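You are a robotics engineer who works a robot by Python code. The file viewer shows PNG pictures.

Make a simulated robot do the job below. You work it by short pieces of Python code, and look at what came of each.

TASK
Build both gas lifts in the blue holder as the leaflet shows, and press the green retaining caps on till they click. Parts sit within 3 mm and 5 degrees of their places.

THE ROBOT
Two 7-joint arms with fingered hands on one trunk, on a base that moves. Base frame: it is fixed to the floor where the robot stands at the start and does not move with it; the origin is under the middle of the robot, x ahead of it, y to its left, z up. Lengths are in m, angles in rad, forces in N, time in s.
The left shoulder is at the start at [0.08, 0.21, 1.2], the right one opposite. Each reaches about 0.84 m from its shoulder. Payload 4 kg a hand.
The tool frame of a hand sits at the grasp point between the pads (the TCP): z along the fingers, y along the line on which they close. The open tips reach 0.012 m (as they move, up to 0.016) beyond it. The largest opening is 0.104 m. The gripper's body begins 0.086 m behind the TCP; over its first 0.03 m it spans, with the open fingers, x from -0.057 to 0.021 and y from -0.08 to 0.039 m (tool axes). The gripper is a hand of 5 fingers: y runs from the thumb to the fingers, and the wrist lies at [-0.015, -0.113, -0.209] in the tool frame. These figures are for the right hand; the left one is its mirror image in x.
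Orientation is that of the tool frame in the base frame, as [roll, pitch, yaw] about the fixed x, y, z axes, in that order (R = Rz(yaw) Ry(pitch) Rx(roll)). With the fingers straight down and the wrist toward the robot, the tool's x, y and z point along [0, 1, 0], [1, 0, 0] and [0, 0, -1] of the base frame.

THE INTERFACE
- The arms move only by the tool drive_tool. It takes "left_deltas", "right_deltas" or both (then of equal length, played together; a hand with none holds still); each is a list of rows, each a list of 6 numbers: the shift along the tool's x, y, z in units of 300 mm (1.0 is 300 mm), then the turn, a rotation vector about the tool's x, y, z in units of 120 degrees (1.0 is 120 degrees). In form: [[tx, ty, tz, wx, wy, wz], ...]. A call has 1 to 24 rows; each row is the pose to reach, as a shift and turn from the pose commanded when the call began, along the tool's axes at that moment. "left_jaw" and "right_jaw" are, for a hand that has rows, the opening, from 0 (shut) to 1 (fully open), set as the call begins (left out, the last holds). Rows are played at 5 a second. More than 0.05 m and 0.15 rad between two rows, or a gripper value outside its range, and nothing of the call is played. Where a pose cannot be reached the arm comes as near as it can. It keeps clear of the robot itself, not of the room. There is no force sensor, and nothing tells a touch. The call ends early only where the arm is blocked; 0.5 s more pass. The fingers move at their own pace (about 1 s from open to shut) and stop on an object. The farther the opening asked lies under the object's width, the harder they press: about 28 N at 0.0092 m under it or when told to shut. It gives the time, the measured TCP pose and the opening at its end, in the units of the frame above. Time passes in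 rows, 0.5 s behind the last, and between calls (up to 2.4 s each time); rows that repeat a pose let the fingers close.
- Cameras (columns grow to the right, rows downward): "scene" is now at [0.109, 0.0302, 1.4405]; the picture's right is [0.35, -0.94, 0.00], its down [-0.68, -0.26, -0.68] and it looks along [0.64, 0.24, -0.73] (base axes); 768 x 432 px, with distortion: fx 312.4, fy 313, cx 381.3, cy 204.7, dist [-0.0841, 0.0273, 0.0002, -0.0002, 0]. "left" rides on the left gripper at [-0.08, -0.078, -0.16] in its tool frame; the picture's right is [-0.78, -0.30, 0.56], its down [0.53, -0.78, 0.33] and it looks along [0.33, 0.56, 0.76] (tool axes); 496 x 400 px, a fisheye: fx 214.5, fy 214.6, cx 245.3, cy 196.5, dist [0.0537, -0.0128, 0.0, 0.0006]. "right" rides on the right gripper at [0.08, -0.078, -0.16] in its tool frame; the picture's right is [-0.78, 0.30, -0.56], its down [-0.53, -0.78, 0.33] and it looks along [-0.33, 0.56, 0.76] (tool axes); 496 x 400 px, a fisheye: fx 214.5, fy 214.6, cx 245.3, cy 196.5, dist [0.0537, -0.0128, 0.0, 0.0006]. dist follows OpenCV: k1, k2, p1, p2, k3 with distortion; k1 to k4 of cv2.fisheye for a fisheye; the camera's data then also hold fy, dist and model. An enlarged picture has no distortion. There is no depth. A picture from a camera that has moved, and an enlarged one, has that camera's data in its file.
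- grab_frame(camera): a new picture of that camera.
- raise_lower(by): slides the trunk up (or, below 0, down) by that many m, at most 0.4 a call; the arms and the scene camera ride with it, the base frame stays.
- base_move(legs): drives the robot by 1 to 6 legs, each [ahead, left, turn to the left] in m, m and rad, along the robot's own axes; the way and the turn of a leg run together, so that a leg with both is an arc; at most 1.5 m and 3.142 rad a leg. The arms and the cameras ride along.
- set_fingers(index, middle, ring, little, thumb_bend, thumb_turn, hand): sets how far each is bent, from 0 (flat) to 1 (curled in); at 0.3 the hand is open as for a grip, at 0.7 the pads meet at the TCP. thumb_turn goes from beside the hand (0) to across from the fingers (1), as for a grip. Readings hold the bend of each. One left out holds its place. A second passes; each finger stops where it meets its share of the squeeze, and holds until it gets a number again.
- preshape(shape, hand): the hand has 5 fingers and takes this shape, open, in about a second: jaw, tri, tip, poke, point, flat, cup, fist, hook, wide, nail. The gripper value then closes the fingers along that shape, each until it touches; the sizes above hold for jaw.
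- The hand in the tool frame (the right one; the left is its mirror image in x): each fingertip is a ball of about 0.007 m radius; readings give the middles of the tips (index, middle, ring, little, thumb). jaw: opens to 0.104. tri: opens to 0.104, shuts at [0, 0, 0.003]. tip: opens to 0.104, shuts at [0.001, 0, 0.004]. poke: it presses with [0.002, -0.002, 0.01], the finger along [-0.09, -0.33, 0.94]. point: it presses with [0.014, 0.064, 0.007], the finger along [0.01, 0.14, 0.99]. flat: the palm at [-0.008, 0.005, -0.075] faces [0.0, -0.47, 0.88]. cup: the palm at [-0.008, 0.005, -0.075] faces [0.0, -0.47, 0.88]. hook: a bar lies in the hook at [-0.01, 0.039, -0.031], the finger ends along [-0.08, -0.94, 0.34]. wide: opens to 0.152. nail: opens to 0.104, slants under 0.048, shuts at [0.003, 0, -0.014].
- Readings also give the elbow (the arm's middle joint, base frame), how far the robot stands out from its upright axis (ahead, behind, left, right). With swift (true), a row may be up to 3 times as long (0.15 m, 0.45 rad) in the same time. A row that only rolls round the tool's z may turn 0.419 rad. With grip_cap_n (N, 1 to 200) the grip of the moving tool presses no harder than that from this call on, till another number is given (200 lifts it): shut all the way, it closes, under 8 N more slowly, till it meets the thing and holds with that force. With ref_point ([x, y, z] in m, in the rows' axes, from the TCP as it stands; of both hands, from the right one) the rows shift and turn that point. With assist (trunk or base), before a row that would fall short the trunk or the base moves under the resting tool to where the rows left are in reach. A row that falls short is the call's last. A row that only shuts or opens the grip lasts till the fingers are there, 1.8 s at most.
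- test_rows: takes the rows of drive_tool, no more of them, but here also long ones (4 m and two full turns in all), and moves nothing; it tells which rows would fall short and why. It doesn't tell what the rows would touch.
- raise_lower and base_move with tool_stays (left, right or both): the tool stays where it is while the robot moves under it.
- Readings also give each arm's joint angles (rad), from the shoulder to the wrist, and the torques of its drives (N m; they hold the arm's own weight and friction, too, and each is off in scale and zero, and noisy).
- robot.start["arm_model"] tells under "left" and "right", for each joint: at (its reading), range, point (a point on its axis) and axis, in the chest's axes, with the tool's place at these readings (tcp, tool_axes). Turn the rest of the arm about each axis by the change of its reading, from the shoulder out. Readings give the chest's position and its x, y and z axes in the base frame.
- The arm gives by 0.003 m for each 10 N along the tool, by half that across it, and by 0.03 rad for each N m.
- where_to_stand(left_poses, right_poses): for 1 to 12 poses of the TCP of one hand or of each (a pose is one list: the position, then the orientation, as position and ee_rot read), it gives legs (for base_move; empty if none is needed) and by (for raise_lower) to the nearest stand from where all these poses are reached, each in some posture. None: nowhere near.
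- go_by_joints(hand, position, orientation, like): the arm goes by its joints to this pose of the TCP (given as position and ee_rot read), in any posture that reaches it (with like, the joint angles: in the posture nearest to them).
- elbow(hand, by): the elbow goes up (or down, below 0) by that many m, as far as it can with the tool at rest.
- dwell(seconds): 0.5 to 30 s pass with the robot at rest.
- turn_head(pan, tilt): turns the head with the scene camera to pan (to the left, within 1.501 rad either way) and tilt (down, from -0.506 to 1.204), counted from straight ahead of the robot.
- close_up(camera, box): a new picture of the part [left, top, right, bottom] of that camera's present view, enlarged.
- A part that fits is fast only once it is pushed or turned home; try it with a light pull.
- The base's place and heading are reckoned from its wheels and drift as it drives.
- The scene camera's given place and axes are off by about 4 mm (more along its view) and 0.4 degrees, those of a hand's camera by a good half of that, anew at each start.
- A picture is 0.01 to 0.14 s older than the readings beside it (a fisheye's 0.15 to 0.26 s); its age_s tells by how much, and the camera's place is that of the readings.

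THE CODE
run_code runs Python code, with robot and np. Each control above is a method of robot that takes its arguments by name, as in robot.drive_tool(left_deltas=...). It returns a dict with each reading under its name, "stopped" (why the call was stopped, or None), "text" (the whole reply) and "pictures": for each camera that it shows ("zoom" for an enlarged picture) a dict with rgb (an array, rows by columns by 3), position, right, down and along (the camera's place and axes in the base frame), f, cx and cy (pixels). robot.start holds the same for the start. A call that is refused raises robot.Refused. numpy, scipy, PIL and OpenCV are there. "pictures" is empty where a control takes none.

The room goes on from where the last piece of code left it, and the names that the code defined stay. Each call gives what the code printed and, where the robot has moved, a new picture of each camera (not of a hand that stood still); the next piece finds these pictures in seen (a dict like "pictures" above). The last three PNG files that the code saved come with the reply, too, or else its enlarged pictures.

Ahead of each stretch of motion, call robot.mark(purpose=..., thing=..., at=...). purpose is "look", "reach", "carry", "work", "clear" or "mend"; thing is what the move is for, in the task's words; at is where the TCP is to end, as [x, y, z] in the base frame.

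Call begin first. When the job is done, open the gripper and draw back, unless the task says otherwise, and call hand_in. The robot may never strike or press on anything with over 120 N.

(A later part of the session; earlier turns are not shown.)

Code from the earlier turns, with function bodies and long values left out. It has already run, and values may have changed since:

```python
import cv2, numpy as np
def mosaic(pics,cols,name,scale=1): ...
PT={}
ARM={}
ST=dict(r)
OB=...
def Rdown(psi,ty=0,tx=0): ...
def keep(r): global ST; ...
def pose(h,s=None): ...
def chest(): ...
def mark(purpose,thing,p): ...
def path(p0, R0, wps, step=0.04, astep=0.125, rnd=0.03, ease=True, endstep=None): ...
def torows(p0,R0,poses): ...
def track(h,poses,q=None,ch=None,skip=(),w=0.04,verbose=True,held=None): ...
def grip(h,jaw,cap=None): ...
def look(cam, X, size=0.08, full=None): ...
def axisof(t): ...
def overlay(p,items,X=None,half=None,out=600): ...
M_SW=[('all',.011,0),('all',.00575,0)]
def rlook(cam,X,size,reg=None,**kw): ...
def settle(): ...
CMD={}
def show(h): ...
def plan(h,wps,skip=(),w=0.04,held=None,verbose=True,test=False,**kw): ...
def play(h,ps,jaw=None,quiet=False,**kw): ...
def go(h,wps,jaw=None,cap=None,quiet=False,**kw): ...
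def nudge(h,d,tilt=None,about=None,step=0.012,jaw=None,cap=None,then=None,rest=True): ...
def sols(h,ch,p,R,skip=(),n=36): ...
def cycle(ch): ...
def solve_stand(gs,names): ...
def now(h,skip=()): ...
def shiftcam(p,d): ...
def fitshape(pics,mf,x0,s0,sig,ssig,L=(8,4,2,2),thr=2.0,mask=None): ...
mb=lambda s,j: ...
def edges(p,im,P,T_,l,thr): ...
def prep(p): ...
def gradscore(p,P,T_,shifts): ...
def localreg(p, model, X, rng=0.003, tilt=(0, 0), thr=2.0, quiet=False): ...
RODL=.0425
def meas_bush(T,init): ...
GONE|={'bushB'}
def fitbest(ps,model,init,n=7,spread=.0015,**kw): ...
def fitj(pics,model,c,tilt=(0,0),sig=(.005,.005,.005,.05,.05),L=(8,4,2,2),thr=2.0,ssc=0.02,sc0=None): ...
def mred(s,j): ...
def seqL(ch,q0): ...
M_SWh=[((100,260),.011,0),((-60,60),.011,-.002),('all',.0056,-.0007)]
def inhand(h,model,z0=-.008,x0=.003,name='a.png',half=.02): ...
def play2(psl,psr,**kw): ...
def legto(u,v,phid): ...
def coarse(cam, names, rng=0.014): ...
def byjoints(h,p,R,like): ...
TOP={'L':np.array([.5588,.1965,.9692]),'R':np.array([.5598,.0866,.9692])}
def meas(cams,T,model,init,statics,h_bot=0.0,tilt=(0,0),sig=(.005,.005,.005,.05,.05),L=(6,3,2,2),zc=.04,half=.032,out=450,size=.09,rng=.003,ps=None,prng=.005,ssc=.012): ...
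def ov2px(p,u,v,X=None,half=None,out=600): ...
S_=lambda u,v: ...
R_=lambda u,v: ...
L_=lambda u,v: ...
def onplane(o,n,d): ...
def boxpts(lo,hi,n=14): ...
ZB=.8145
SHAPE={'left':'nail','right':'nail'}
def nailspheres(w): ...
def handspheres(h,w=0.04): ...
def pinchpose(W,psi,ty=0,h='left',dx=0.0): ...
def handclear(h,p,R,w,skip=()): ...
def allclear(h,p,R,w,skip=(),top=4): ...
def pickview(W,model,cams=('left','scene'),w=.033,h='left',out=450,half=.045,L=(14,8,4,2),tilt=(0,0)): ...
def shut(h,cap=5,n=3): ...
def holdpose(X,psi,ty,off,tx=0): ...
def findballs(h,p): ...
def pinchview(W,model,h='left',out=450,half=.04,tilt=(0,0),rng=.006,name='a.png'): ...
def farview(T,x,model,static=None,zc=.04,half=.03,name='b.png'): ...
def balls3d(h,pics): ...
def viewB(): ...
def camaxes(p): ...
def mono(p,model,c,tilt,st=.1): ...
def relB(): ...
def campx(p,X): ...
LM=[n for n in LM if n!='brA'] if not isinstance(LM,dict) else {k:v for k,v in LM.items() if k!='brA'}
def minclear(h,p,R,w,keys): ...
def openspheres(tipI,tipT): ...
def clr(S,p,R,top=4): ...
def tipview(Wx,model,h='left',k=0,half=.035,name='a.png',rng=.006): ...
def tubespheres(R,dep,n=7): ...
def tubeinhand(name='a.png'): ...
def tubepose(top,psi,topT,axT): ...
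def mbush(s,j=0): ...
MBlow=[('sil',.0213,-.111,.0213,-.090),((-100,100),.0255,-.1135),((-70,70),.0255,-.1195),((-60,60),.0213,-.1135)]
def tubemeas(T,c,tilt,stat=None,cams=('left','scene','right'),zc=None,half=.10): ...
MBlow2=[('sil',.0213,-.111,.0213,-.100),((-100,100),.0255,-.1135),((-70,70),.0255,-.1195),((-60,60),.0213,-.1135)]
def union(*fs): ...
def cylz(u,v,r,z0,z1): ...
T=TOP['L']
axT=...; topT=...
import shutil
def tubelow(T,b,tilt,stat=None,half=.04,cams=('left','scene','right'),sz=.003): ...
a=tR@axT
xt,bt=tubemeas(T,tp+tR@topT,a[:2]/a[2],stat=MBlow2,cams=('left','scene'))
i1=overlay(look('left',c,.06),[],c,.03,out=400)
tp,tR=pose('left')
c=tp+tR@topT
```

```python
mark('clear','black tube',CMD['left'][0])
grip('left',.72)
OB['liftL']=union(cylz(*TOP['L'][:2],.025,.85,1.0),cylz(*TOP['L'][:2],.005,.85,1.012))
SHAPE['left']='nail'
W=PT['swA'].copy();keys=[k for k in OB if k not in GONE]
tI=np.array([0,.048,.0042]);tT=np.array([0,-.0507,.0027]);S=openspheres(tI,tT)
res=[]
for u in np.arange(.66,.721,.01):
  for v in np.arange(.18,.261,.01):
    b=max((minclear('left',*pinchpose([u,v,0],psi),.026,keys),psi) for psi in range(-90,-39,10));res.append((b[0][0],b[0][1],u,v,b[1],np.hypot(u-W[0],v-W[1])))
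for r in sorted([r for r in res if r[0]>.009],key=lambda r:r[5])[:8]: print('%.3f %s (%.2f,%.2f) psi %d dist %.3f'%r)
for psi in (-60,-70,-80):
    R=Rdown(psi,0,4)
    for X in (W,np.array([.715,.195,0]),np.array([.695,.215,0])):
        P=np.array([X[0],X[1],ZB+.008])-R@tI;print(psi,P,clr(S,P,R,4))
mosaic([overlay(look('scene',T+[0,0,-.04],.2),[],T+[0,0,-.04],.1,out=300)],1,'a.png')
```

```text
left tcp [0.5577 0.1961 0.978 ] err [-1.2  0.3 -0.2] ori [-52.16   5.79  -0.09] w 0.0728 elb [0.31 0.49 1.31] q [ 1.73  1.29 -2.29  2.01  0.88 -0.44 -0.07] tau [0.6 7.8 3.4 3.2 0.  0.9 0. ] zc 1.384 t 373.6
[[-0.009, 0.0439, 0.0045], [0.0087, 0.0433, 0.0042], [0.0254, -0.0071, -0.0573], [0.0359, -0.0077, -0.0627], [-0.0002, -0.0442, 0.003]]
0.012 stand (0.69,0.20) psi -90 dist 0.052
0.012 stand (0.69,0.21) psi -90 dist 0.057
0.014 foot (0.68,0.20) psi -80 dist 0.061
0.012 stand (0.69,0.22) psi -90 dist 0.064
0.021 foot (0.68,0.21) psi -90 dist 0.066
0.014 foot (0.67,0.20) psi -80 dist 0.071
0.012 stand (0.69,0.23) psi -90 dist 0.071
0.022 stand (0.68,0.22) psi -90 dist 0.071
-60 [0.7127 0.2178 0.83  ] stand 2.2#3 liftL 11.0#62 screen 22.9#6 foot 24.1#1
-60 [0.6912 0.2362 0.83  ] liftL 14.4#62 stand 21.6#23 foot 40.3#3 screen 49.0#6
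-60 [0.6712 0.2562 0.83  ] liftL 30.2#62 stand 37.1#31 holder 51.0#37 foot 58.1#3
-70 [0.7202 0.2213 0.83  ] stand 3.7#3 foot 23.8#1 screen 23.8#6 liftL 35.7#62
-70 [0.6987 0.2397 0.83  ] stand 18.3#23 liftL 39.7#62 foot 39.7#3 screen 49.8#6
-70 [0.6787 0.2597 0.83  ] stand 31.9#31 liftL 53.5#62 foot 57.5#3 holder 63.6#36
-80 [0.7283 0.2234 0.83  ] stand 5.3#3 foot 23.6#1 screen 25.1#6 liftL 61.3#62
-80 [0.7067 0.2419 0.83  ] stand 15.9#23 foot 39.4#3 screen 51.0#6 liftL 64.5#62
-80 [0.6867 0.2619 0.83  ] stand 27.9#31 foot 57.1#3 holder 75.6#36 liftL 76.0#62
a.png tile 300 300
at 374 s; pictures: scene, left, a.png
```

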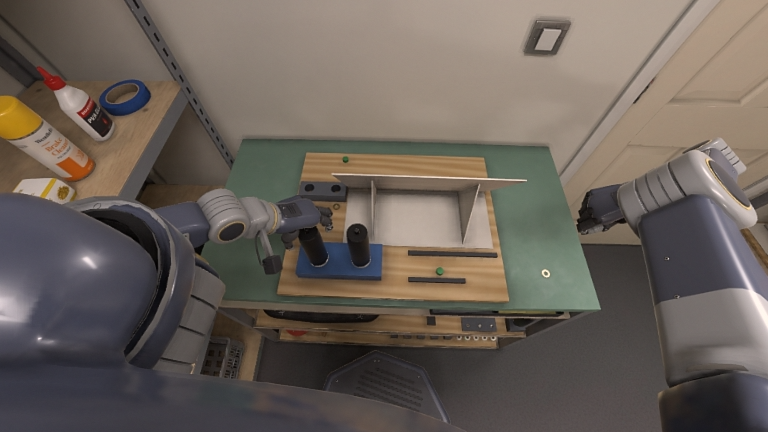

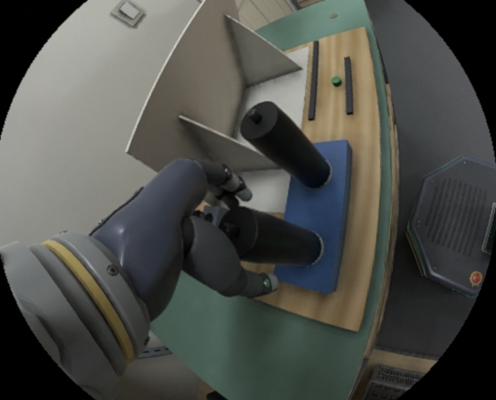

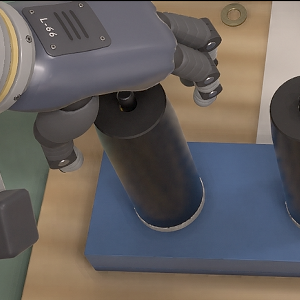

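```python
R=Rdown(-80,0,4);P=np.array([W[0],W[1],ZB+.008])-R@tI;W2=np.array([.683,.208,.8163])
p0,R0=CMD['left'];SHAPE['left']='tri'
ps=plan('left',[(p0*[1,1,0]+[0,0,1.048],None),(np.array([.60,.26,1.048]),Rdown(-68,2,2))],w=.073)
ok=True;o=track('left',ps,skip=tuple(GONE),w=.073,verbose=False);print([('%.3f'%k[2][0],k[2][1]) for k in o])
SHAPE['left']='nail'
ps2=path(*ps[-1],[(np.array([.70,.27,.99]),R),(P+[-.003,.012,.09],R),(P+[-.002,0,.042],R)])
ps3=path(*ps2[-1],[(P,R),(P+(W2-W),R),(pinchpose(W2,-80)[0]+[0,0,.03],Rdown(-80)),pinchpose(W2,-80)],rnd=.002)
o2=track('left',ps2+ps3,q=o[-1][4],skip=tuple(GONE),w=.031);print([clr(S,*k,1) for k in ps2])
print(robot.test_rows(left_deltas=torows(p0,R0,(ps+ps2+ps3)[:24]))['text'][:100],len(ps+ps2+ps3))
if max(k[0] for k in o2)<.002 and min(k[1][0] for k in o2)>.025:
    mark('clear','black tube',ps[-1][0]);play('left',ps)
    mark('reach','small brass washer',P)
    keep(robot.preshape(shape='nail',hand='left'))
    play('left',ps2,jaw=.8);settle();show('left');now('left');print(ST['left_fingertips'])
    d,X=tipview(W,M_SW,half=.05)
```

```text
rows 6 maxerr 0.0001 arm 0.052 shelf hand 0.008 liftL held 9.000 None end q [ 1.66  1.52 -2.    1.77  2.   -0.75 -1.1 ] elbow [0.326 0.497 1.378]
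[('0.008', 'liftL'), ('0.026', 'liftL'), ('0.033', 'screen'), ('0.039', 'liftL'), ('0.043', 'liftL'), ('0.046', 'liftL')]
rows 15 maxerr 0.0000 arm 0.056 shelf hand 0.011 stand held 9.000 None end q [ 1.03  0.89 -1.85  0.67  2.12 -0.87 -1.81] elbow [0.447 0.374 1.2  ]
['liftL 53.1#0', 'screen 51.3#6', 'screen 53.5#6', 'screen 48.2#6', 'screen 32.2#6', 'screen 17.4#6', 'screen 11.6#6', 'screen 11.3#6']
every row is in reach
left fingertips at the last pose, as now bent (base frame): [[0.598, 0.368, 0. 21
left tcp [0.6007 0.2564 1.0474] err [ 0.7 -3.6 -0.6] ori [-67.86   1.83   1.69] w 0.0731 elb [0.33 0.5  1.38] q [ 1.66  1.54 -2.02  1.8   2.   -0.72 -1.09] tau [ 1.2 10.2  4.4  0.9  0.5  0.5  0. ] zc 1.384 t 375.4
left tcp [0.7256 0.2234 0.8727] err [-0.6 -0.1  0.7] ori [-80.22   0.06   3.87] w 0.0816 elb [0.47 0.39 1.25] q [ 1.01  1.08 -1.89  0.78  2.11 -0.91 -1.62] tau [ 0.8 13.5  3.4  1.3  0.7  0.   0. ] zc 1.384 t 378.6
left tcp [0.7255 0.2235 0.8728] err [-0.8  0.1  0.8] ori [-80.22   0.06   3.87] w 0.0816 elb [0.48 0.39 1.25] q [ 1.01  1.08 -1.89  0.79  2.11 -0.91 -1.62] tau [ 0.4 13.7  3.4  0.6  0.8 -0.1 -0. ] zc 1.384 t 379.1
arm clearance now 0.129 screen
[[0.0001, 0.0481, 0.0041], [0.0089, -0.0047, -0.0472], [0.0248, -0.0066, -0.0553], [0.0362, -0.0081, -0.0617], [0.0, -0.0498, 0.0033]]
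a.png tile 500 500
part [0.7374 0.1772 0.8163] tip [0.7337 0.1765 0.8655] part - tip [  3.7   0.7 -49.1]
at 379 s; pictures: scene, left, a.png
```

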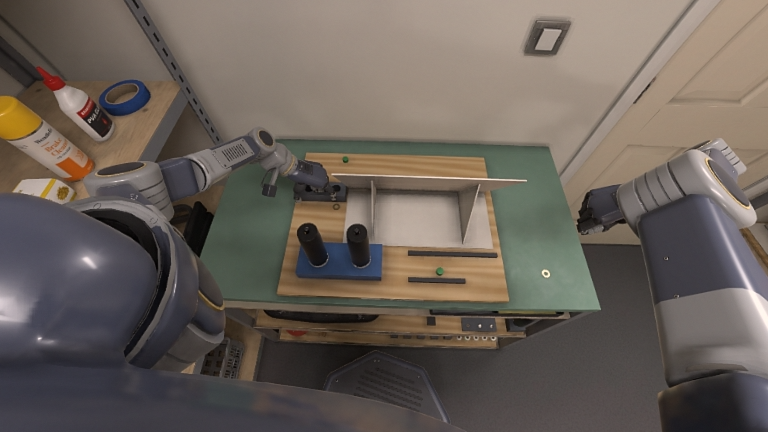

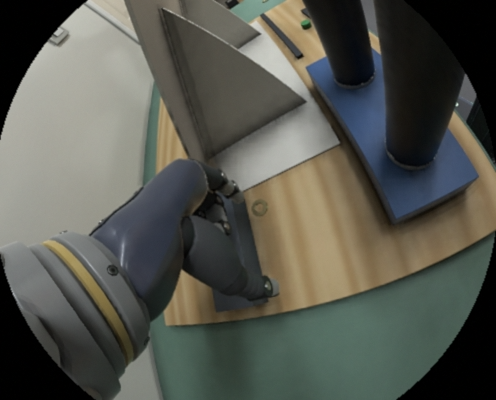

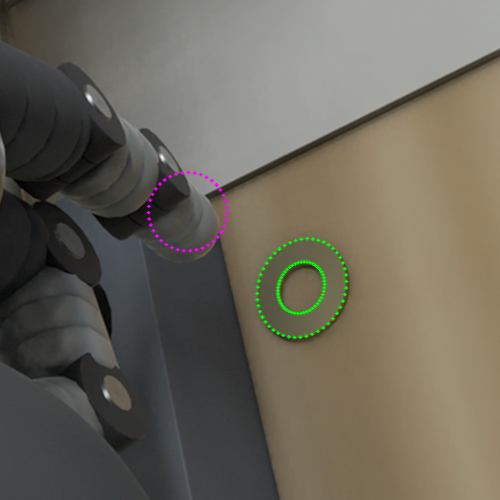

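```python
nudge('left',[.0015,-.0005,-.036],step=.015)
d,X=tipview(W,M_SW,rng=.004)
```

```text
left tcp [0.7273 0.2232 0.8373] err [-0.5  0.3  1.3] ori [-80.22   0.06   3.87] w 0.0816 elb [0.48 0.37 1.22] q [ 0.92  0.99 -1.83  0.6   2.12 -0.92 -1.74] tau [ 0.6 13.9  2.8  1.2  0.8 -0.2  0. ] zc 1.384 t 380.9
a.png tile 500 500
part [0.7369 0.1772 0.8163] tip [0.7355 0.1762 0.83  ] part - tip [  1.4   0.9 -13.6]
at 381 s; pictures: scene, left, a.png
```

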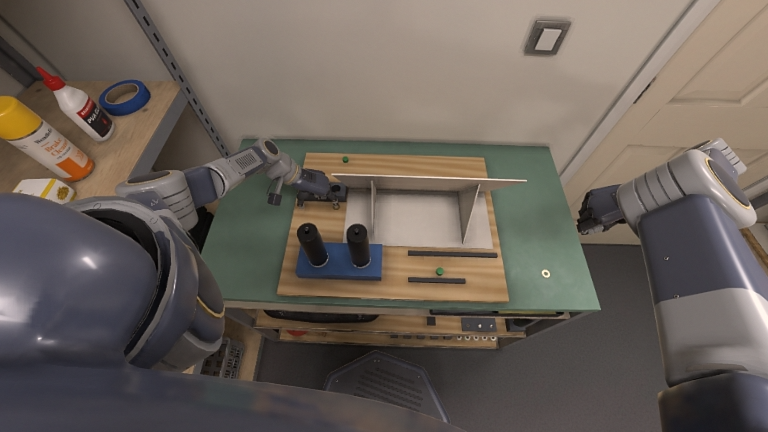

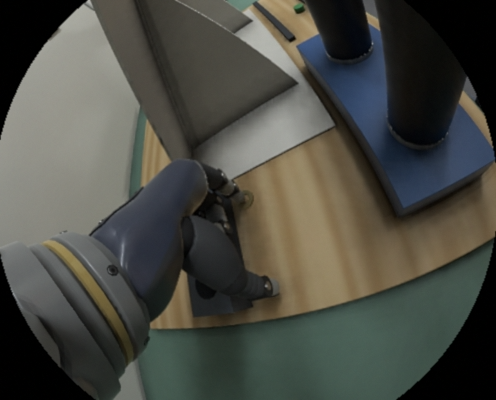

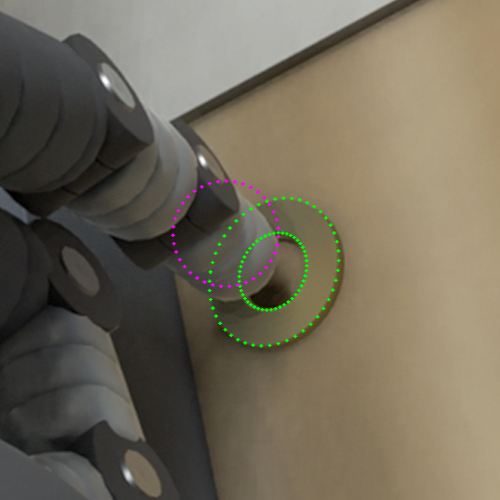

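```python
nudge('left',[.0003,-.0003,-.0105],step=.006)
print(ST['left_fingertips'][0])
tp,tR=pose('left');tip=tp+tR@np.array(ST['left_fingertips'][0]);print(tip)
i1=overlay(look('left',W,.08),[],W,.03,out=400)
dd=np.array([W2[0]-W[0]-.003,W2[1]-W[1]+.002,0])
mark('work','small brass washer',CMD['left'][0]+dd)
nudge('left',dd,step=.009)
tp,tR=pose('left');tip=tp+tR@np.array(ST['left_fingertips'][0]);print(tip)
p=rlook('scene',W2,.08)
mosaic([i1,overlay(look('left',W2,.08),[(M_SW,[*W2,0,0])],W2,.03,out=400),overlay(p,[(M_SW,[*W2,0,0])],W2,.03,out=400)],3,'a.png')
```

```text
left tcp [0.7292 0.2224 0.83  ] err [ 1.2 -0.2  4.5] ori [-80.04   0.23   3.3 ] w 0.0812 elb [0.48 0.36 1.22] q [ 0.89  0.97 -1.8   0.55  2.13 -0.94 -1.78] tau [-0.  11.3  1.4  0.4  0.3 -0.  -0. ] zc 1.385 t 382.2
[-0.0004, 0.0495, 0.004]
[0.7374 0.1739 0.8232]
left tcp [0.671  0.2526 0.8298] err [-0.5 -3.4  4.3] ori [-80.1    0.23   3.36] w 0.0822 elb [0.42 0.41 1.22] q [ 1.18  0.97 -1.94  0.83  2.05 -0.88 -1.74] tau [ 0.9 11.1  1.4  0.3 -0.2 -0.3 -0.1] zc 1.386 t 384.7
[0.6791 0.2041 0.8229]
scene reg [ 0.  -0.   0.1 -0.1  0.3  0.2] capA:0.1 capB:0.1
a.png tile 400 400
at 385 s; pictures: scene, left, a.png
```

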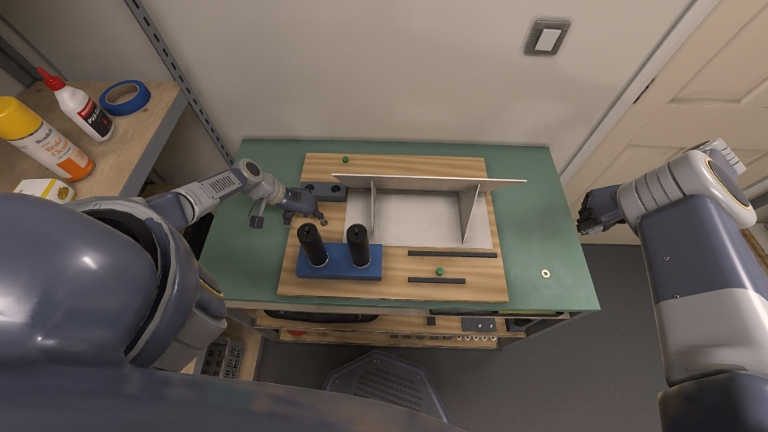

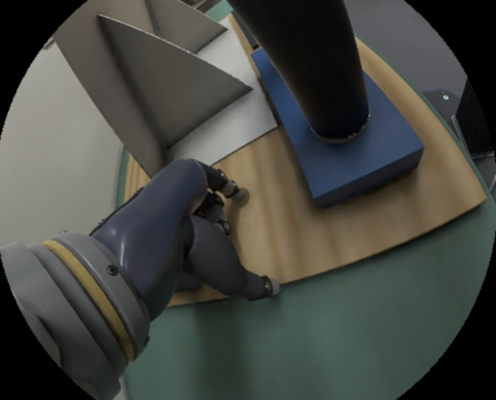

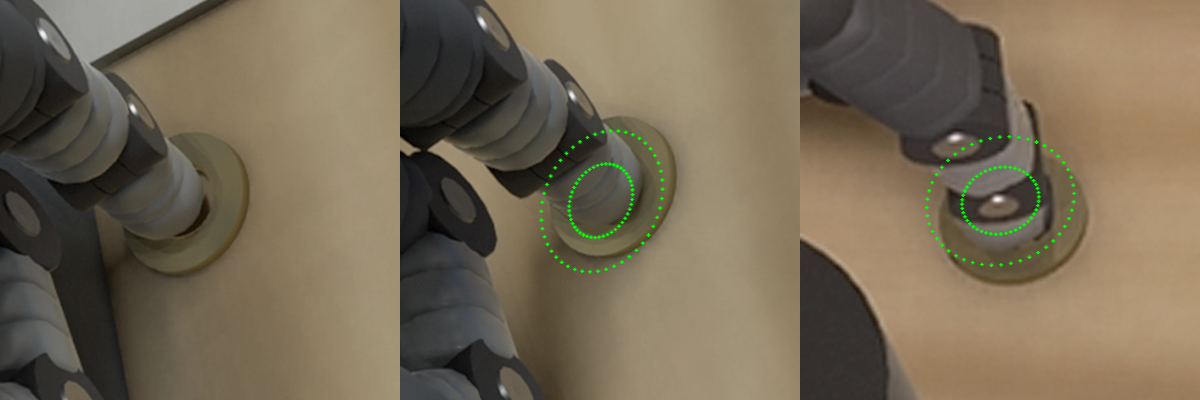

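```python
LM.remove('swA')
W=np.array([.6802,.2055,.8163]);p0,R0=CMD['left']
P,R=pinchpose(W,-78);print(allclear('left',P,R,.027))
mark('reach','small brass washer',P)
go('left',[(p0+[0,0,.024],None)],step=.012,quiet=True)
ps=plan('left',[(P+[0,0,.026],R)],w=.027,step=.014)
play('left',ps,jaw=.26);settle();show('left')
d,X=pinchview(W,M_SW)
```

```text
foot 18.1#4 stand 18.8#33 liftL 27.7#66 screen 36.9#59
rows 6 maxerr 0.0000 arm 0.090 liftL hand 0.028 liftL held 9.000 None end q [ 1.12  0.95 -1.92  0.86  2.09 -0.82 -1.67] elbow [0.439 0.397 1.216]
left tcp [0.6821 0.2057 0.8365] err [-0.  -0.2  2.2] ori [-78.28  -0.23  -0.09] w 0.0273 elb [0.44 0.4  1.22] q [ 1.13  0.96 -1.94  0.88  2.09 -0.81 -1.67] tau [ 0.6 11.1  3.4  1.7  0.6  0.1 -0. ] zc 1.384 t 387.3
left tcp [0.682  0.2056 0.8364] err [-0.2 -0.3  2.1] ori [-78.28  -0.23  -0.09] w 0.0273 elb [0.44 0.4  1.22] q [ 1.13  0.96 -1.94  0.88  2.09 -0.81 -1.67] tau [ 0.5 10.9  3.1  1.7  0.7 -0.  -0. ] zc 1.384 t 387.8
ball shifts [-0.1 -0.7  0.5  0.5 -1.9  0.5] q 0.71 | part - ball middle, board axes [ -0.7   2.7 -34.2] tool axes [ 0.  -2.8 34.2]
a.png tile 450 450
at 388 s; pictures: scene, left, a.png
```

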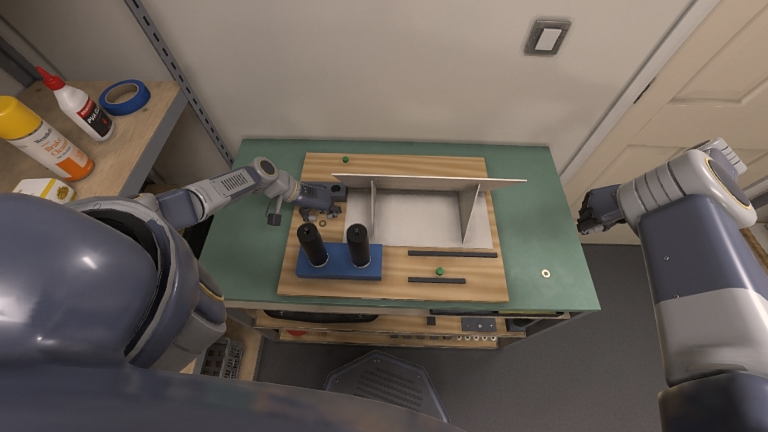

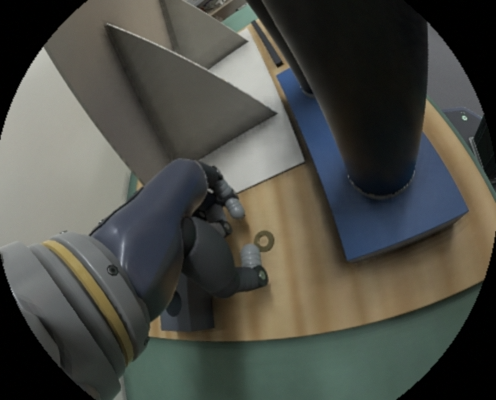

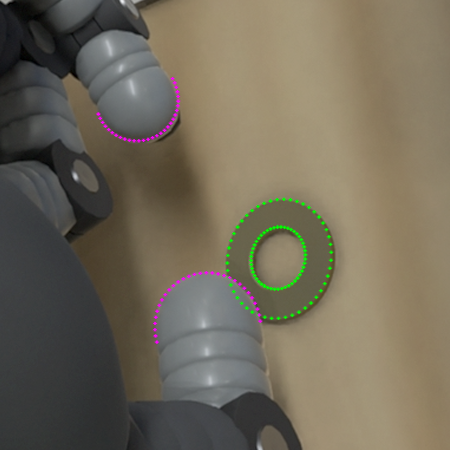

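```python
W=X.copy()
nudge('left',[-.0009,.0022,-.012],then=[0,0,.8042-CMD['left'][0][2]+.012],step=.009)
d,X=pinchview(W,M_SW)
```

```text
left tcp [0.6817 0.207  0.8079] err [ 0.4 -1.1  3.7] ori [-78.22  -0.11  -0.21] w 0.0269 elb [0.44 0.38 1.2 ] q [ 1.07  0.89 -1.87  0.73  2.1  -0.84 -1.77] tau [ 0.6  9.7  1.7  0.1  0.1  0.2 -0.1] zc 1.385 t 389.7
ball shifts [ 0.1  0.3 -0.3  0.7 -1.8  0.4] q 0.68 | part - ball middle, board axes [-1.   0.9 -5.7] tool axes [-0.8 -1.1  5.7]
a.png tile 450 450
at 390 s; pictures: scene, left, a.png
```

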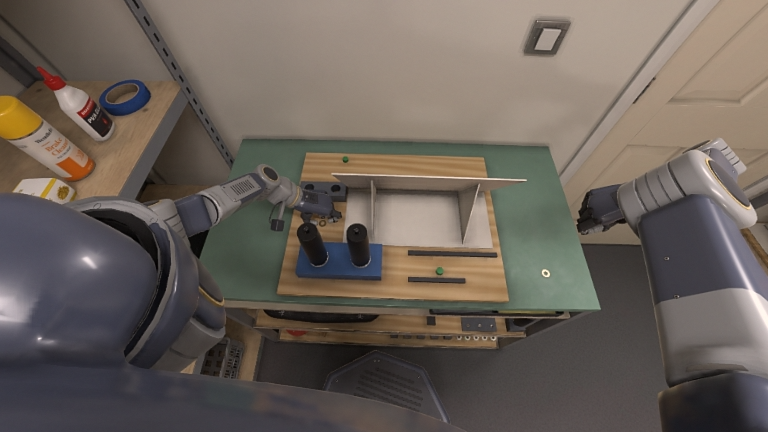

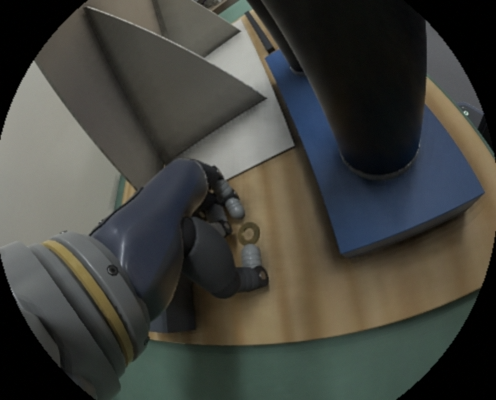

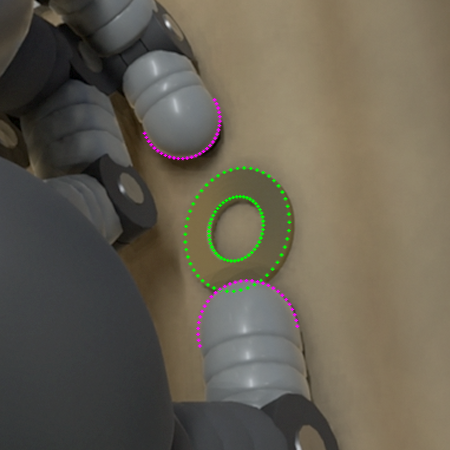

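```python
p0,R0=CMD['left'];p1=p0+R0@[-.0012,-.0006,0]
play('left',[(p1,R0)]*3,jaw=0.0,grip_cap_n=5)
print(np.array(ST['left_fingertips'])[[0,4]].ravel())
if 0.010<ST['left_grip_width']<0.024:
    mark('carry','small brass washer',p1+[0,0,.032])
    go('left',[(p1+[0,0,.032],None)],step=.008)
    settle();show('left')
    x,p=inhand('left',M_SWh,z0=-.007,x0=.002)
```

```text
left tcp [0.6802 0.2073 0.8077] err [ 0.3 -1.2  3.5] ori [-78.17  -0.11  -0.26] w 0.0197 elb [0.44 0.38 1.2 ] q [ 1.08  0.88 -1.87  0.74  2.1  -0.83 -1.77] tau [ 1.5  9.7  1.6  0.   0.  -0.3 -0.1] zc 1.385 t 390.7
[-0.0029  0.0149 -0.0153 -0.0027 -0.0171 -0.0159]
left tcp [0.68   0.2074 0.8375] err [-0.  -1.   1.3] ori [-78.22  -0.23  -0.09] w 0.0159 elb [0.44 0.41 1.22] q [ 1.14  0.96 -1.93  0.89  2.08 -0.82 -1.66] tau [ 0.5 11.6  3.6  1.9  0.7 -0.1 -0.1] zc 1.384 t 392.3
left tcp [0.6802 0.2073 0.8376] err [ 0.3 -1.1  1.4] ori [-78.22  -0.23  -0.09] w 0.0159 elb [0.44 0.41 1.22] q [ 1.14  0.96 -1.93  0.88  2.08 -0.82 -1.67] tau [ 0.7 11.6  3.5  1.8  0.7 -0.  -0. ] zc 1.384 t 392.8
in tool [-1.5 -1.8 -6. ] axis in tool [-0.015 -0.059 -0.998] score [1.77] w 0.0159
a.png tile 400 400
at 393 s; pictures: scene, left, a.png
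```

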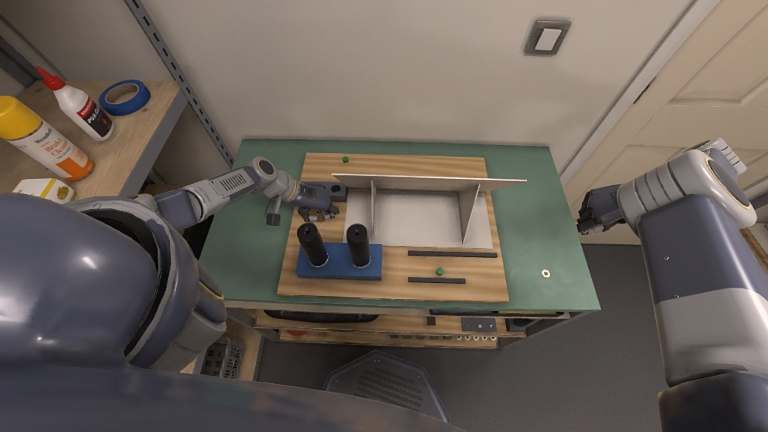

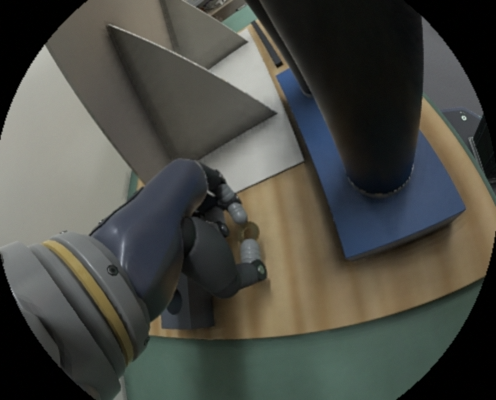

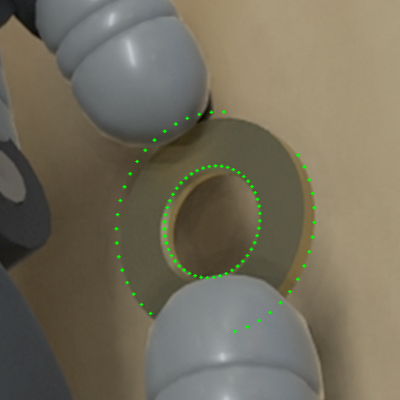

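```python
T=TOP['L'];off=np.array([-.0015,-.0015,-.0068])
P,R=holdpose(T+[0,0,RODL+.002+.008],-62,0,off);print(P)
p0,R0=CMD['left']
ps=plan('left',[(p0+[0,.04,.07],None),(np.array([.655,.265,1.00]),None),(np.array([.60,.225,1.05]),R),(P+[0,0,.028],R),(P,R)],w=.016,held=[[*off,.011]],test=True,step=.035)
o=track('left',ps,skip=tuple(GONE),w=.016,verbose=False,held=[[*off,.011]]);print([('%.3f'%k[2][0],k[2][1],'%.3f'%k[3][0]) for k in o])
ZT=.9987-T[2]
s_tube=[((-120,120),.0225,ZT),('sil',.0235,-.02,.0232,ZT-.004),('sil',.005,ZT+.002,.005,ZT+.008),((-70,70),.0056,ZT)]
if min(k[2][0] for k in o)>.007 and min(k[1][0] for k in o)>.03 and max(k[0] for k in o)<.002:
    mark('carry','small brass washer',P)
    play('left',ps);settle();show('left')
    tp,tR=pose('left')
    M_SWh=[((100,260),.0106,0),((-60,60),.0106,-.002),('all',.0056,-.0005)]
    xw,bot,ps=meas(['left','scene'],T,M_SWh,tp+tR@off,[s_tube,s_tube],.002,sig=(.005,.005,.005,.15,.15),prng=.003)
    s_fart=[('sil',.005,ZT+.002,.005,.040),('far',.0036,.0425),('far',.0225,ZT),('sil',.0235,.005,.0232,ZT-.004)]
    M_SWfar=[((-90,90),.0106,-.002),((90,270),.0106,0)]
    pf=farview(T,xw,M_SWfar,static=s_fart,zc=.04)
```

```text
[0.5608 0.1959 1.0149]
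rows 12 maxerr 0.0000 arm 0.055 shelf hand 0.010 liftL held -0.001 liftL end q [ 1.58  1.54 -2.24  1.96  1.75 -0.4  -0.72] elbow [0.354 0.492 1.388]
every row is in reach
[('0.040', 'liftL', '0.063'), ('0.054', 'screen', '0.071'), ('0.057', 'screen', '0.086'), ('0.059', 'screen', '0.090'), ('0.062', 'screen', '0.085'), ('0.061', 'screen', '0.076'), ('0.053', 'screen', '0.060'), ('0.043', 'screen', '0.049'), ('0.047', 'screen', '0.042'), ('0.037', 'liftL', '0.026'), ('0.019', 'liftL', '0.008'), ('0.010', 'liftL', '-0.001')]
left tcp [0.5598 0.1956 1.0132] err [-1.1 -0.2 -1.7] ori [-62.06  -0.17  -0.32] w 0.0154 elb [0.35 0.49 1.39] q [ 1.58  1.55 -2.24  1.97  1.75 -0.38 -0.71] tau [0.4 9.1 3.7 1.2 0.2 0.7 0. ] zc 1.382 t 395.5
left tcp [0.5597 0.1956 1.0132] err [-1.1 -0.3 -1.7] ori [-62.12  -0.17  -0.21] w 0.0154 elb [0.35 0.49 1.39] q [ 1.58  1.55 -2.24  1.97  1.75 -0.38 -0.71] tau [ 0.5  8.9  3.7  1.6  0.4  0.6 -0. ] zc 1.382 t 396.0
local left [ 0.1 -0.4  0.1] q 0.48
local scene [-0.8  0.6 -0.2] q 0.45
ray gap [0.05 0.05] fit [0.5579 0.1965 1.0204] tilt [-9.6  4.3] scale [-0.008 -0.001] score [2.38 2.85] | bottom - rod tip (mm) [-0.56 -0.19  6.77]
a.png tile 450 450
local right [-2.3  0.4  1. ] q 0.90
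b.png tile 400 400
at 396 s; pictures: scene, left, a.png, b.png
```

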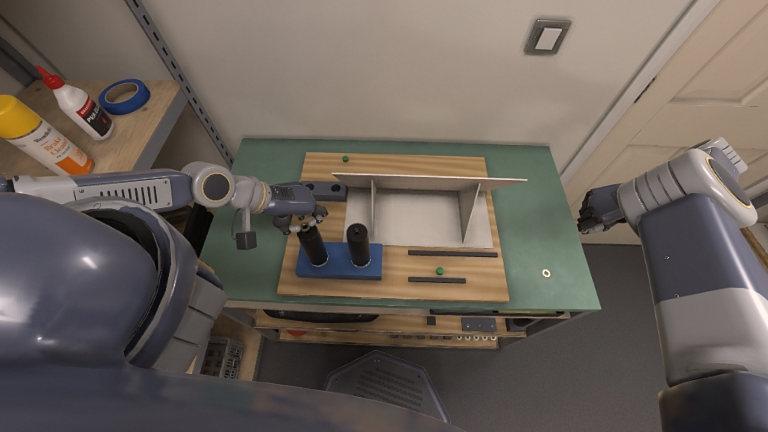

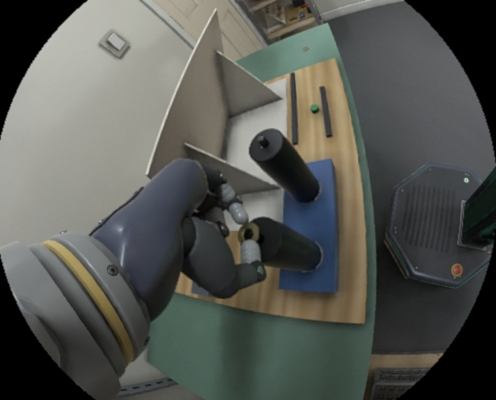

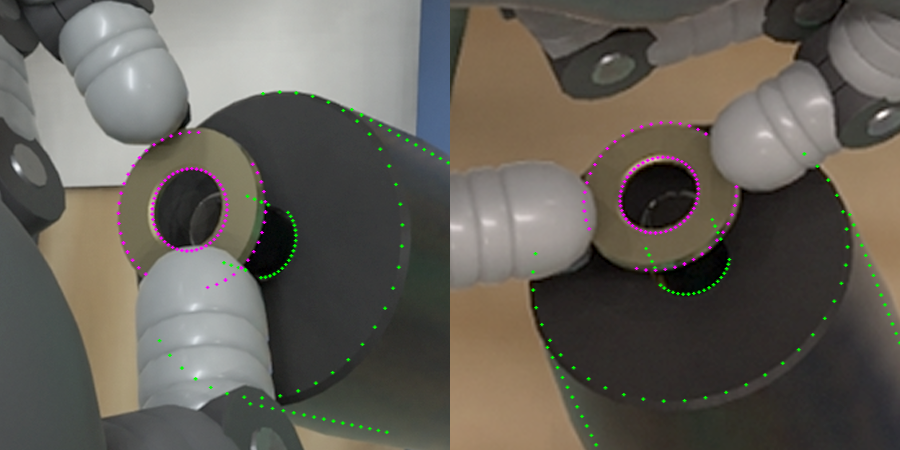

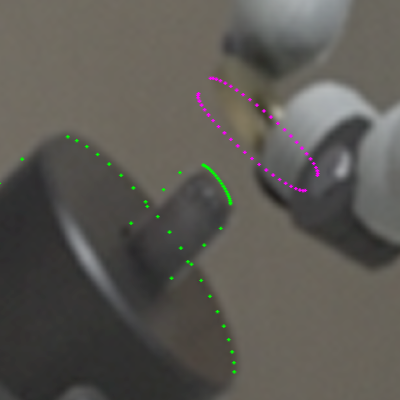

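```python
nudge('left',[.0004,.0001,-.0042],tilt=np.array(xw[3:5])*.35,about=bot)
xw,bot,ps=meas(['left','scene'],T,M_SWh,xw[:3]+[.0005,0,-.004],[s_tube,s_tube],.002,tilt=xw[3:5]*.5,sig=(.005,.005,.005,.15,.15),prng=.0025)
pf=farview(T,xw,M_SWfar,static=s_fart,zc=.04)
e=bot-T-[0,0,RODL]
if np.linalg.norm(e[:2])<.0011 and .0005<e[2]<.006:
    nudge('left',[-e[0]*.7,-e[1]*.7,-.001],then=[0,0,-e[2]-.0065],step=.004)
    s_tubet=[((-120,120),.0225,ZT),('sil',.0235,-.02,.0232,ZT-.004),((110,250),.0036,.0425)]
    xw,bot,ps=meas(['left','scene'],T,M_SWh,xw[:3]+[-e[0],-e[1],-e[2]-.0075],[s_tubet,s_tubet],.002,tilt=xw[3:5],sig=(.005,.005,.005,.15,.15),prng=.0025)
    pf=farview(T,xw,M_SWfar,static=s_fart,zc=.04)
```

```text
left tcp [0.5609 0.1958 1.0097] err [-0.1 -0.3 -0.8] ori [-62.18  -2.41   2.67] w 0.0154 elb [0.37 0.49 1.4 ] q [ 1.51  1.57 -2.25  1.94  1.78 -0.41 -0.66] tau [ 0.3  9.7  3.5  1.5  0.3  0.6 -0.1] zc 1.383 t 397.8
local left [-0.5 -0.2 -0.2] q 0.38
local scene [-0.7  0.4 -0.2] q 0.48
ray gap [0.37 0.37] fit [0.5593 0.1959 1.0177] tilt [-0.5 -2.8] scale [0.005 0.004] score [2.57 2.8 ] | bottom - rod tip (mm) [ 0.52 -0.48  3.97]
a.png tile 450 450
local right [-2.2  0.5  1.2] q 0.83
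b.png tile 400 400
left tcp [0.5608 0.1965 0.9977] err [ 0.1  0.1 -1.4] ori [-62.18  -2.41   2.67] w 0.0151 elb [0.37 0.49 1.39] q [ 1.5   1.54 -2.27  1.91  1.76 -0.4  -0.67] tau [ 0.5  9.6  3.3  1.4  0.3  0.6 -0.1] zc 1.383 t 399.7
local left [ 0.6 -0.7  0.4] q 0.44
local scene [-0.7  0.3 -0.2] q 0.57
ray gap [0.08 0.08] fit [0.5588 0.1964 1.0071] tilt [ 4.5 -3.9] scale [0.008 0.011] score [2.36 2.96] | bottom - rod tip (mm) [-0.19  0.02 -6.64]
a.png tile 450 450
local right [5.5 0.7 4. ] q 0.60
b.png tile 400 400
at 400 s; pictures: scene, left, a.png, b.png
```

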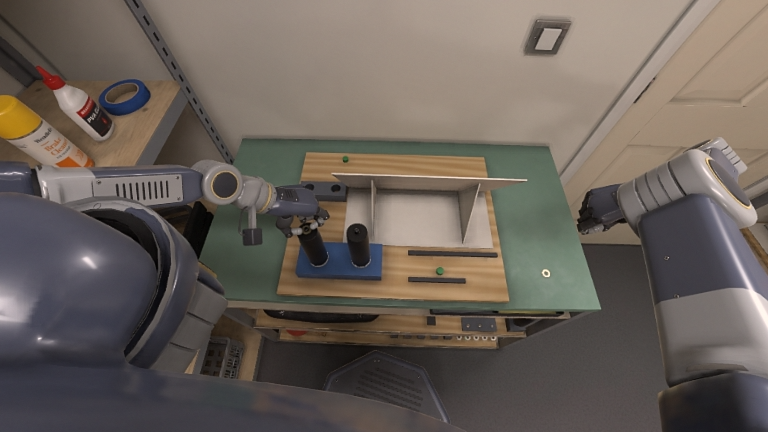

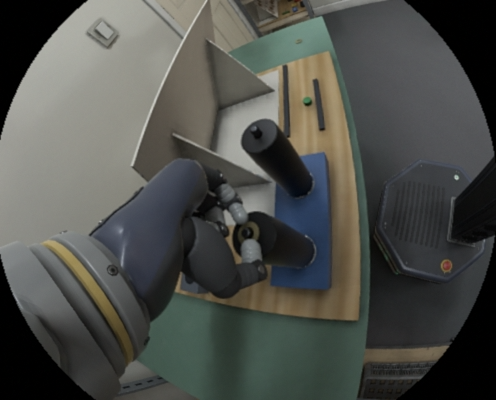

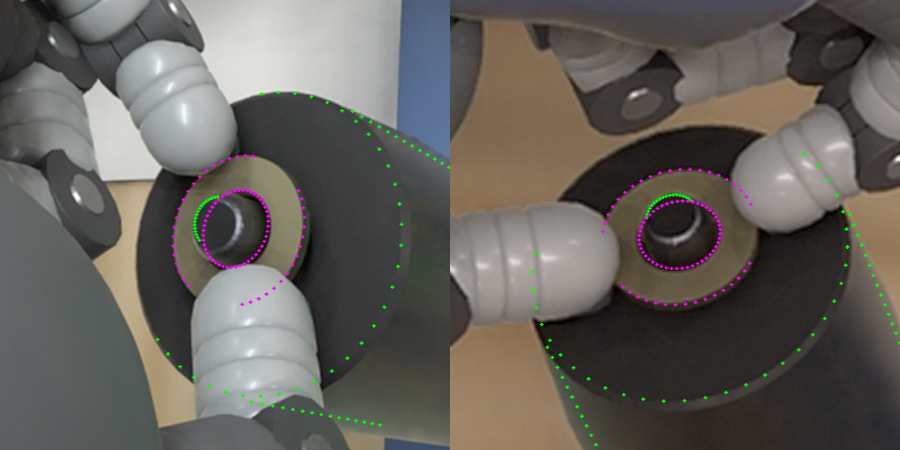

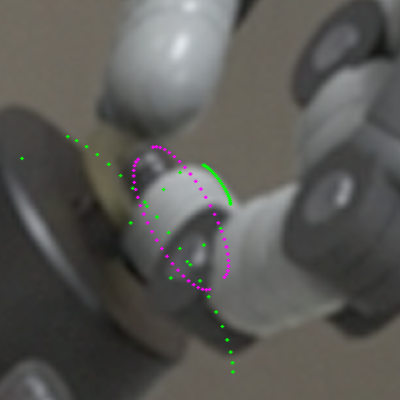

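```python
nudge('left',[0,0,-.002],step=.006,rest=False)
mark('clear','small brass washer',CMD['left'][0])
grip('left',0.27)
mosaic([overlay(look('scene',T+[0,0,.03],.09),[],T+[0,0,.03],.035,out=450),overlay(look('left',T+[0,0,.03],.09),[],T+[0,0,.03],.035,out=450)],2,'a.png')
c0,Rc0=chest();print(c0,ARM['right']['lim'].T)
Ws=PT['swB']
def pinchposeZ(W,psi,zb,h): 
    P,R=pinchpose(W,psi,0,h=h);return P+[0,0,zb-ZB],R
for dz in (-.10,-.13):
    ch=(c0+[0,0,dz],Rc0);print('--- dz',dz)
    for psi in (-25,-40,-55):
        P,R=pinchpose(PT['capB'],psi)
        ps=path(*CMD['left'],[(CMD['left'][0]*[1,1,0]+[0,0,1.05],None),(np.array([.66,.29,1.04]),R),(np.array([.84,.24,.96]),R),(P+[0,0,.06],R),(P+[0,0,.003],R)])
        print('capB',psi,end=' ');track('left',ps[2:],ch=ch,skip=tuple(GONE),w=.03)
    for psi in (10,40):
        P,R=pinchposeZ(Ws,psi,.8005,'right')
        so=sols('right',ch,P+[0,0,.03],R);print('swB',psi,len(so))
        for s_ in sorted(so,key=lambda s:s[2][2])[::max(1,len(so)//6)]: print('    %.3f'%s_[0][0],np.round(s_[1],2),np.round(s_[2],2))
```

```text
left tcp [0.5612 0.1966 0.9977] err [0.6 0.2 0.6] ori [-62.18  -2.41   2.67] w 0.0151 elb [0.38 0.49 1.39] q [ 1.51  1.54 -2.28  1.91  1.76 -0.39 -0.68] tau [ 1.1 10.   3.4  1.8  0.3  0.6 -0. ] zc 1.383 t 400.7
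left tcp [0.5611 0.1967 0.9978] err [0.5 0.3 0.7] ori [-62.18  -2.41   2.67] w 0.0288 elb [0.38 0.49 1.39] q [ 1.51  1.54 -2.28  1.91  1.76 -0.39 -0.68] tau [ 0.3  9.1  3.9  1.7  0.3  0.6 -0. ] zc 1.383 t 402.0
[[-0.0021, 0.0206, -0.0141], [0.0088, -0.0042, -0.0483], [0.0254, -0.0066, -0.0559], [0.0359, -0.0082, -0.0635], [-0.0025, -0.0221, -0.0145]]
a.png tile 450 450
[0.1527 0.0222 1.3829] [[-1.8675 -1.1519 -2.5656  0.0349 -2.8623 -2.0071 -3.002 ]
 [ 1.8675  2.1642  2.5656  2.5656  2.8623  2.0071  3.002 ]]
--- dz -0.1
capB -25 rows 17 maxerr 0.0001 arm 0.051 screen hand 0.044 screen held 9.000 None end q [ 0.39  1.12 -1.76  0.09  2.21 -0.57 -0.79] elbow [0.554 0.249 1.157]
capB -40 rows 15 maxerr 0.0152 arm 0.061 screen hand 0.042 screen held 9.000 None end q [ 0.4   1.13 -1.66  0.03  2.32 -0.72 -1.19] elbow [0.554 0.25  1.156]
capB -55 rows 15 maxerr 0.0349 arm 0.056 shelf hand 0.043 screen held 9.000 None end q [ 0.41  1.14 -1.65  0.03  2.37 -0.86 -1.45] elbow [0.554 0.255 1.159]
swB 10 48
    0.219 [ 0.45  0.33 -0.01  1.31  0.52 -1.25 -0.97] [ 0.23 -0.26  0.99]
    0.219 [ 0.99  0.42 -0.79  1.31 -2.41  1.13  2.35] [ 0.18 -0.31  1.  ]
    0.218 [ 1.25  0.7  -1.43  1.31  1.02 -0.88 -0.55] [ 0.15 -0.39  1.05]
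    0.175 [-0.34  1.02  1.83  1.31 -0.39 -1.31 -1.81] [ 0.42 -0.17  1.13]
    0.167 [-0.25  1.21  2.07  1.31 -0.61 -1.2  -2.01] [ 0.45 -0.2   1.19]
    0.174 [-0.12  1.38  2.31  1.31 -0.81 -1.06 -2.18] [ 0.46 -0.24  1.24]
swB 40 49
    0.231 [ 0.54  0.53 -0.11  1.04  0.7  -1.49 -1.46] [ 0.26 -0.3   1.01]
    0.231 [ 0.84  0.6  -0.67  1.04  0.98 -1.36 -1.35] [ 0.22 -0.35  1.03]
    0.204 [-0.07  0.75  1.16  1.04 -0.07 -1.62 -1.86] [ 0.37 -0.23  1.06]
    0.231 [ 1.09  0.99 -1.61  1.04  1.71 -0.95 -1.24] [ 0.2  -0.45  1.12]
    0.231 [ 1.05  1.15 -1.9   1.04  2.06 -0.78 -1.31] [ 0.21 -0.48  1.17]
    0.231 [ 0.97  1.31 -2.17  1.04  2.49 -0.65 -1.48] [ 0.24 -0.49  1.22]
    0.231 [ 0.85  1.44 -2.45  1.04 -0.12  0.58  1.38] [ 0.28 -0.48  1.26]
--- dz -0.13
capB -25 rows 17 maxerr 0.0000 arm 0.068 screen hand 0.044 screen held 9.000 None end q [ 0.52  1.21 -1.89  0.33  2.13 -0.53 -0.58] elbow [0.557 0.284 1.153]
capB -40 rows 15 maxerr 0.0046 arm 0.060 screen hand 0.042 screen held 9.000 None end q [ 0.4   1.18 -1.68  0.03  2.31 -0.78 -1.15] elbow [0.559 0.252 1.14 ]
capB -55 rows 15 maxerr 0.0249 arm 0.059 shelf hand 0.043 screen held 9.000 None end q [ 0.42  1.19 -1.67  0.03  2.36 -0.91 -1.41] elbow [0.559 0.257 1.142]
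swB 10 47
    0.219 [ 0.4   0.35  0.06  1.39  0.49 -1.34 -0.94] [ 0.23 -0.26  0.96]
    0.219 [ 0.96  0.43 -0.73  1.39 -2.43  1.22  2.39] [ 0.19 -0.31  0.97]
    0.193 [-0.34  0.64  1.27  1.39  0.02 -1.46 -1.37] [ 0.34 -0.17  1.01]
    0.218 [ 1.27  0.94 -1.67  1.39  1.18 -0.77 -0.37] [ 0.15 -0.45  1.08]
    0.218 [ 1.22  1.16 -1.91  1.39  1.37 -0.55 -0.26] [ 0.17 -0.48  1.14]
    0.159 [-0.26  1.29  2.06  1.39  2.47  1.24  1.14] [ 0.46 -0.19  1.18]
    0.171 [-0.13  1.47  2.31  1.39  2.27  1.09  0.97] [ 0.47 -0.23  1.24]
swB 40 49
    0.231 [ 0.51  0.54 -0.06  1.12  0.67 -1.57 -1.42] [ 0.26 -0.3   0.99]
    0.231 [ 0.84  0.61 -0.62  1.12  0.96 -1.44 -1.29] [ 0.22 -0.35  1.  ]
    0.196 [-0.11  0.8   1.19  1.12 -0.11 -1.7  -1.85] [ 0.38 -0.22  1.04]
    0.231 [ 1.12  1.01 -1.58  1.12  1.67 -1.   -1.17] [ 0.19 -0.46  1.09]
    0.231 [ 1.09  1.2  -1.86  1.12  2.   -0.82 -1.23] [ 0.2  -0.48  1.15]
    0.231 [ 1.01  1.37 -2.13  1.12  2.42 -0.67 -1.39] [ 0.23 -0.49  1.2 ]
    0.231 [ 0.89  1.51 -2.41  1.12 -0.2   0.59  1.47] [ 0.27 -0.48  1.25]
at 402 s; pictures: scene, left, a.png
```

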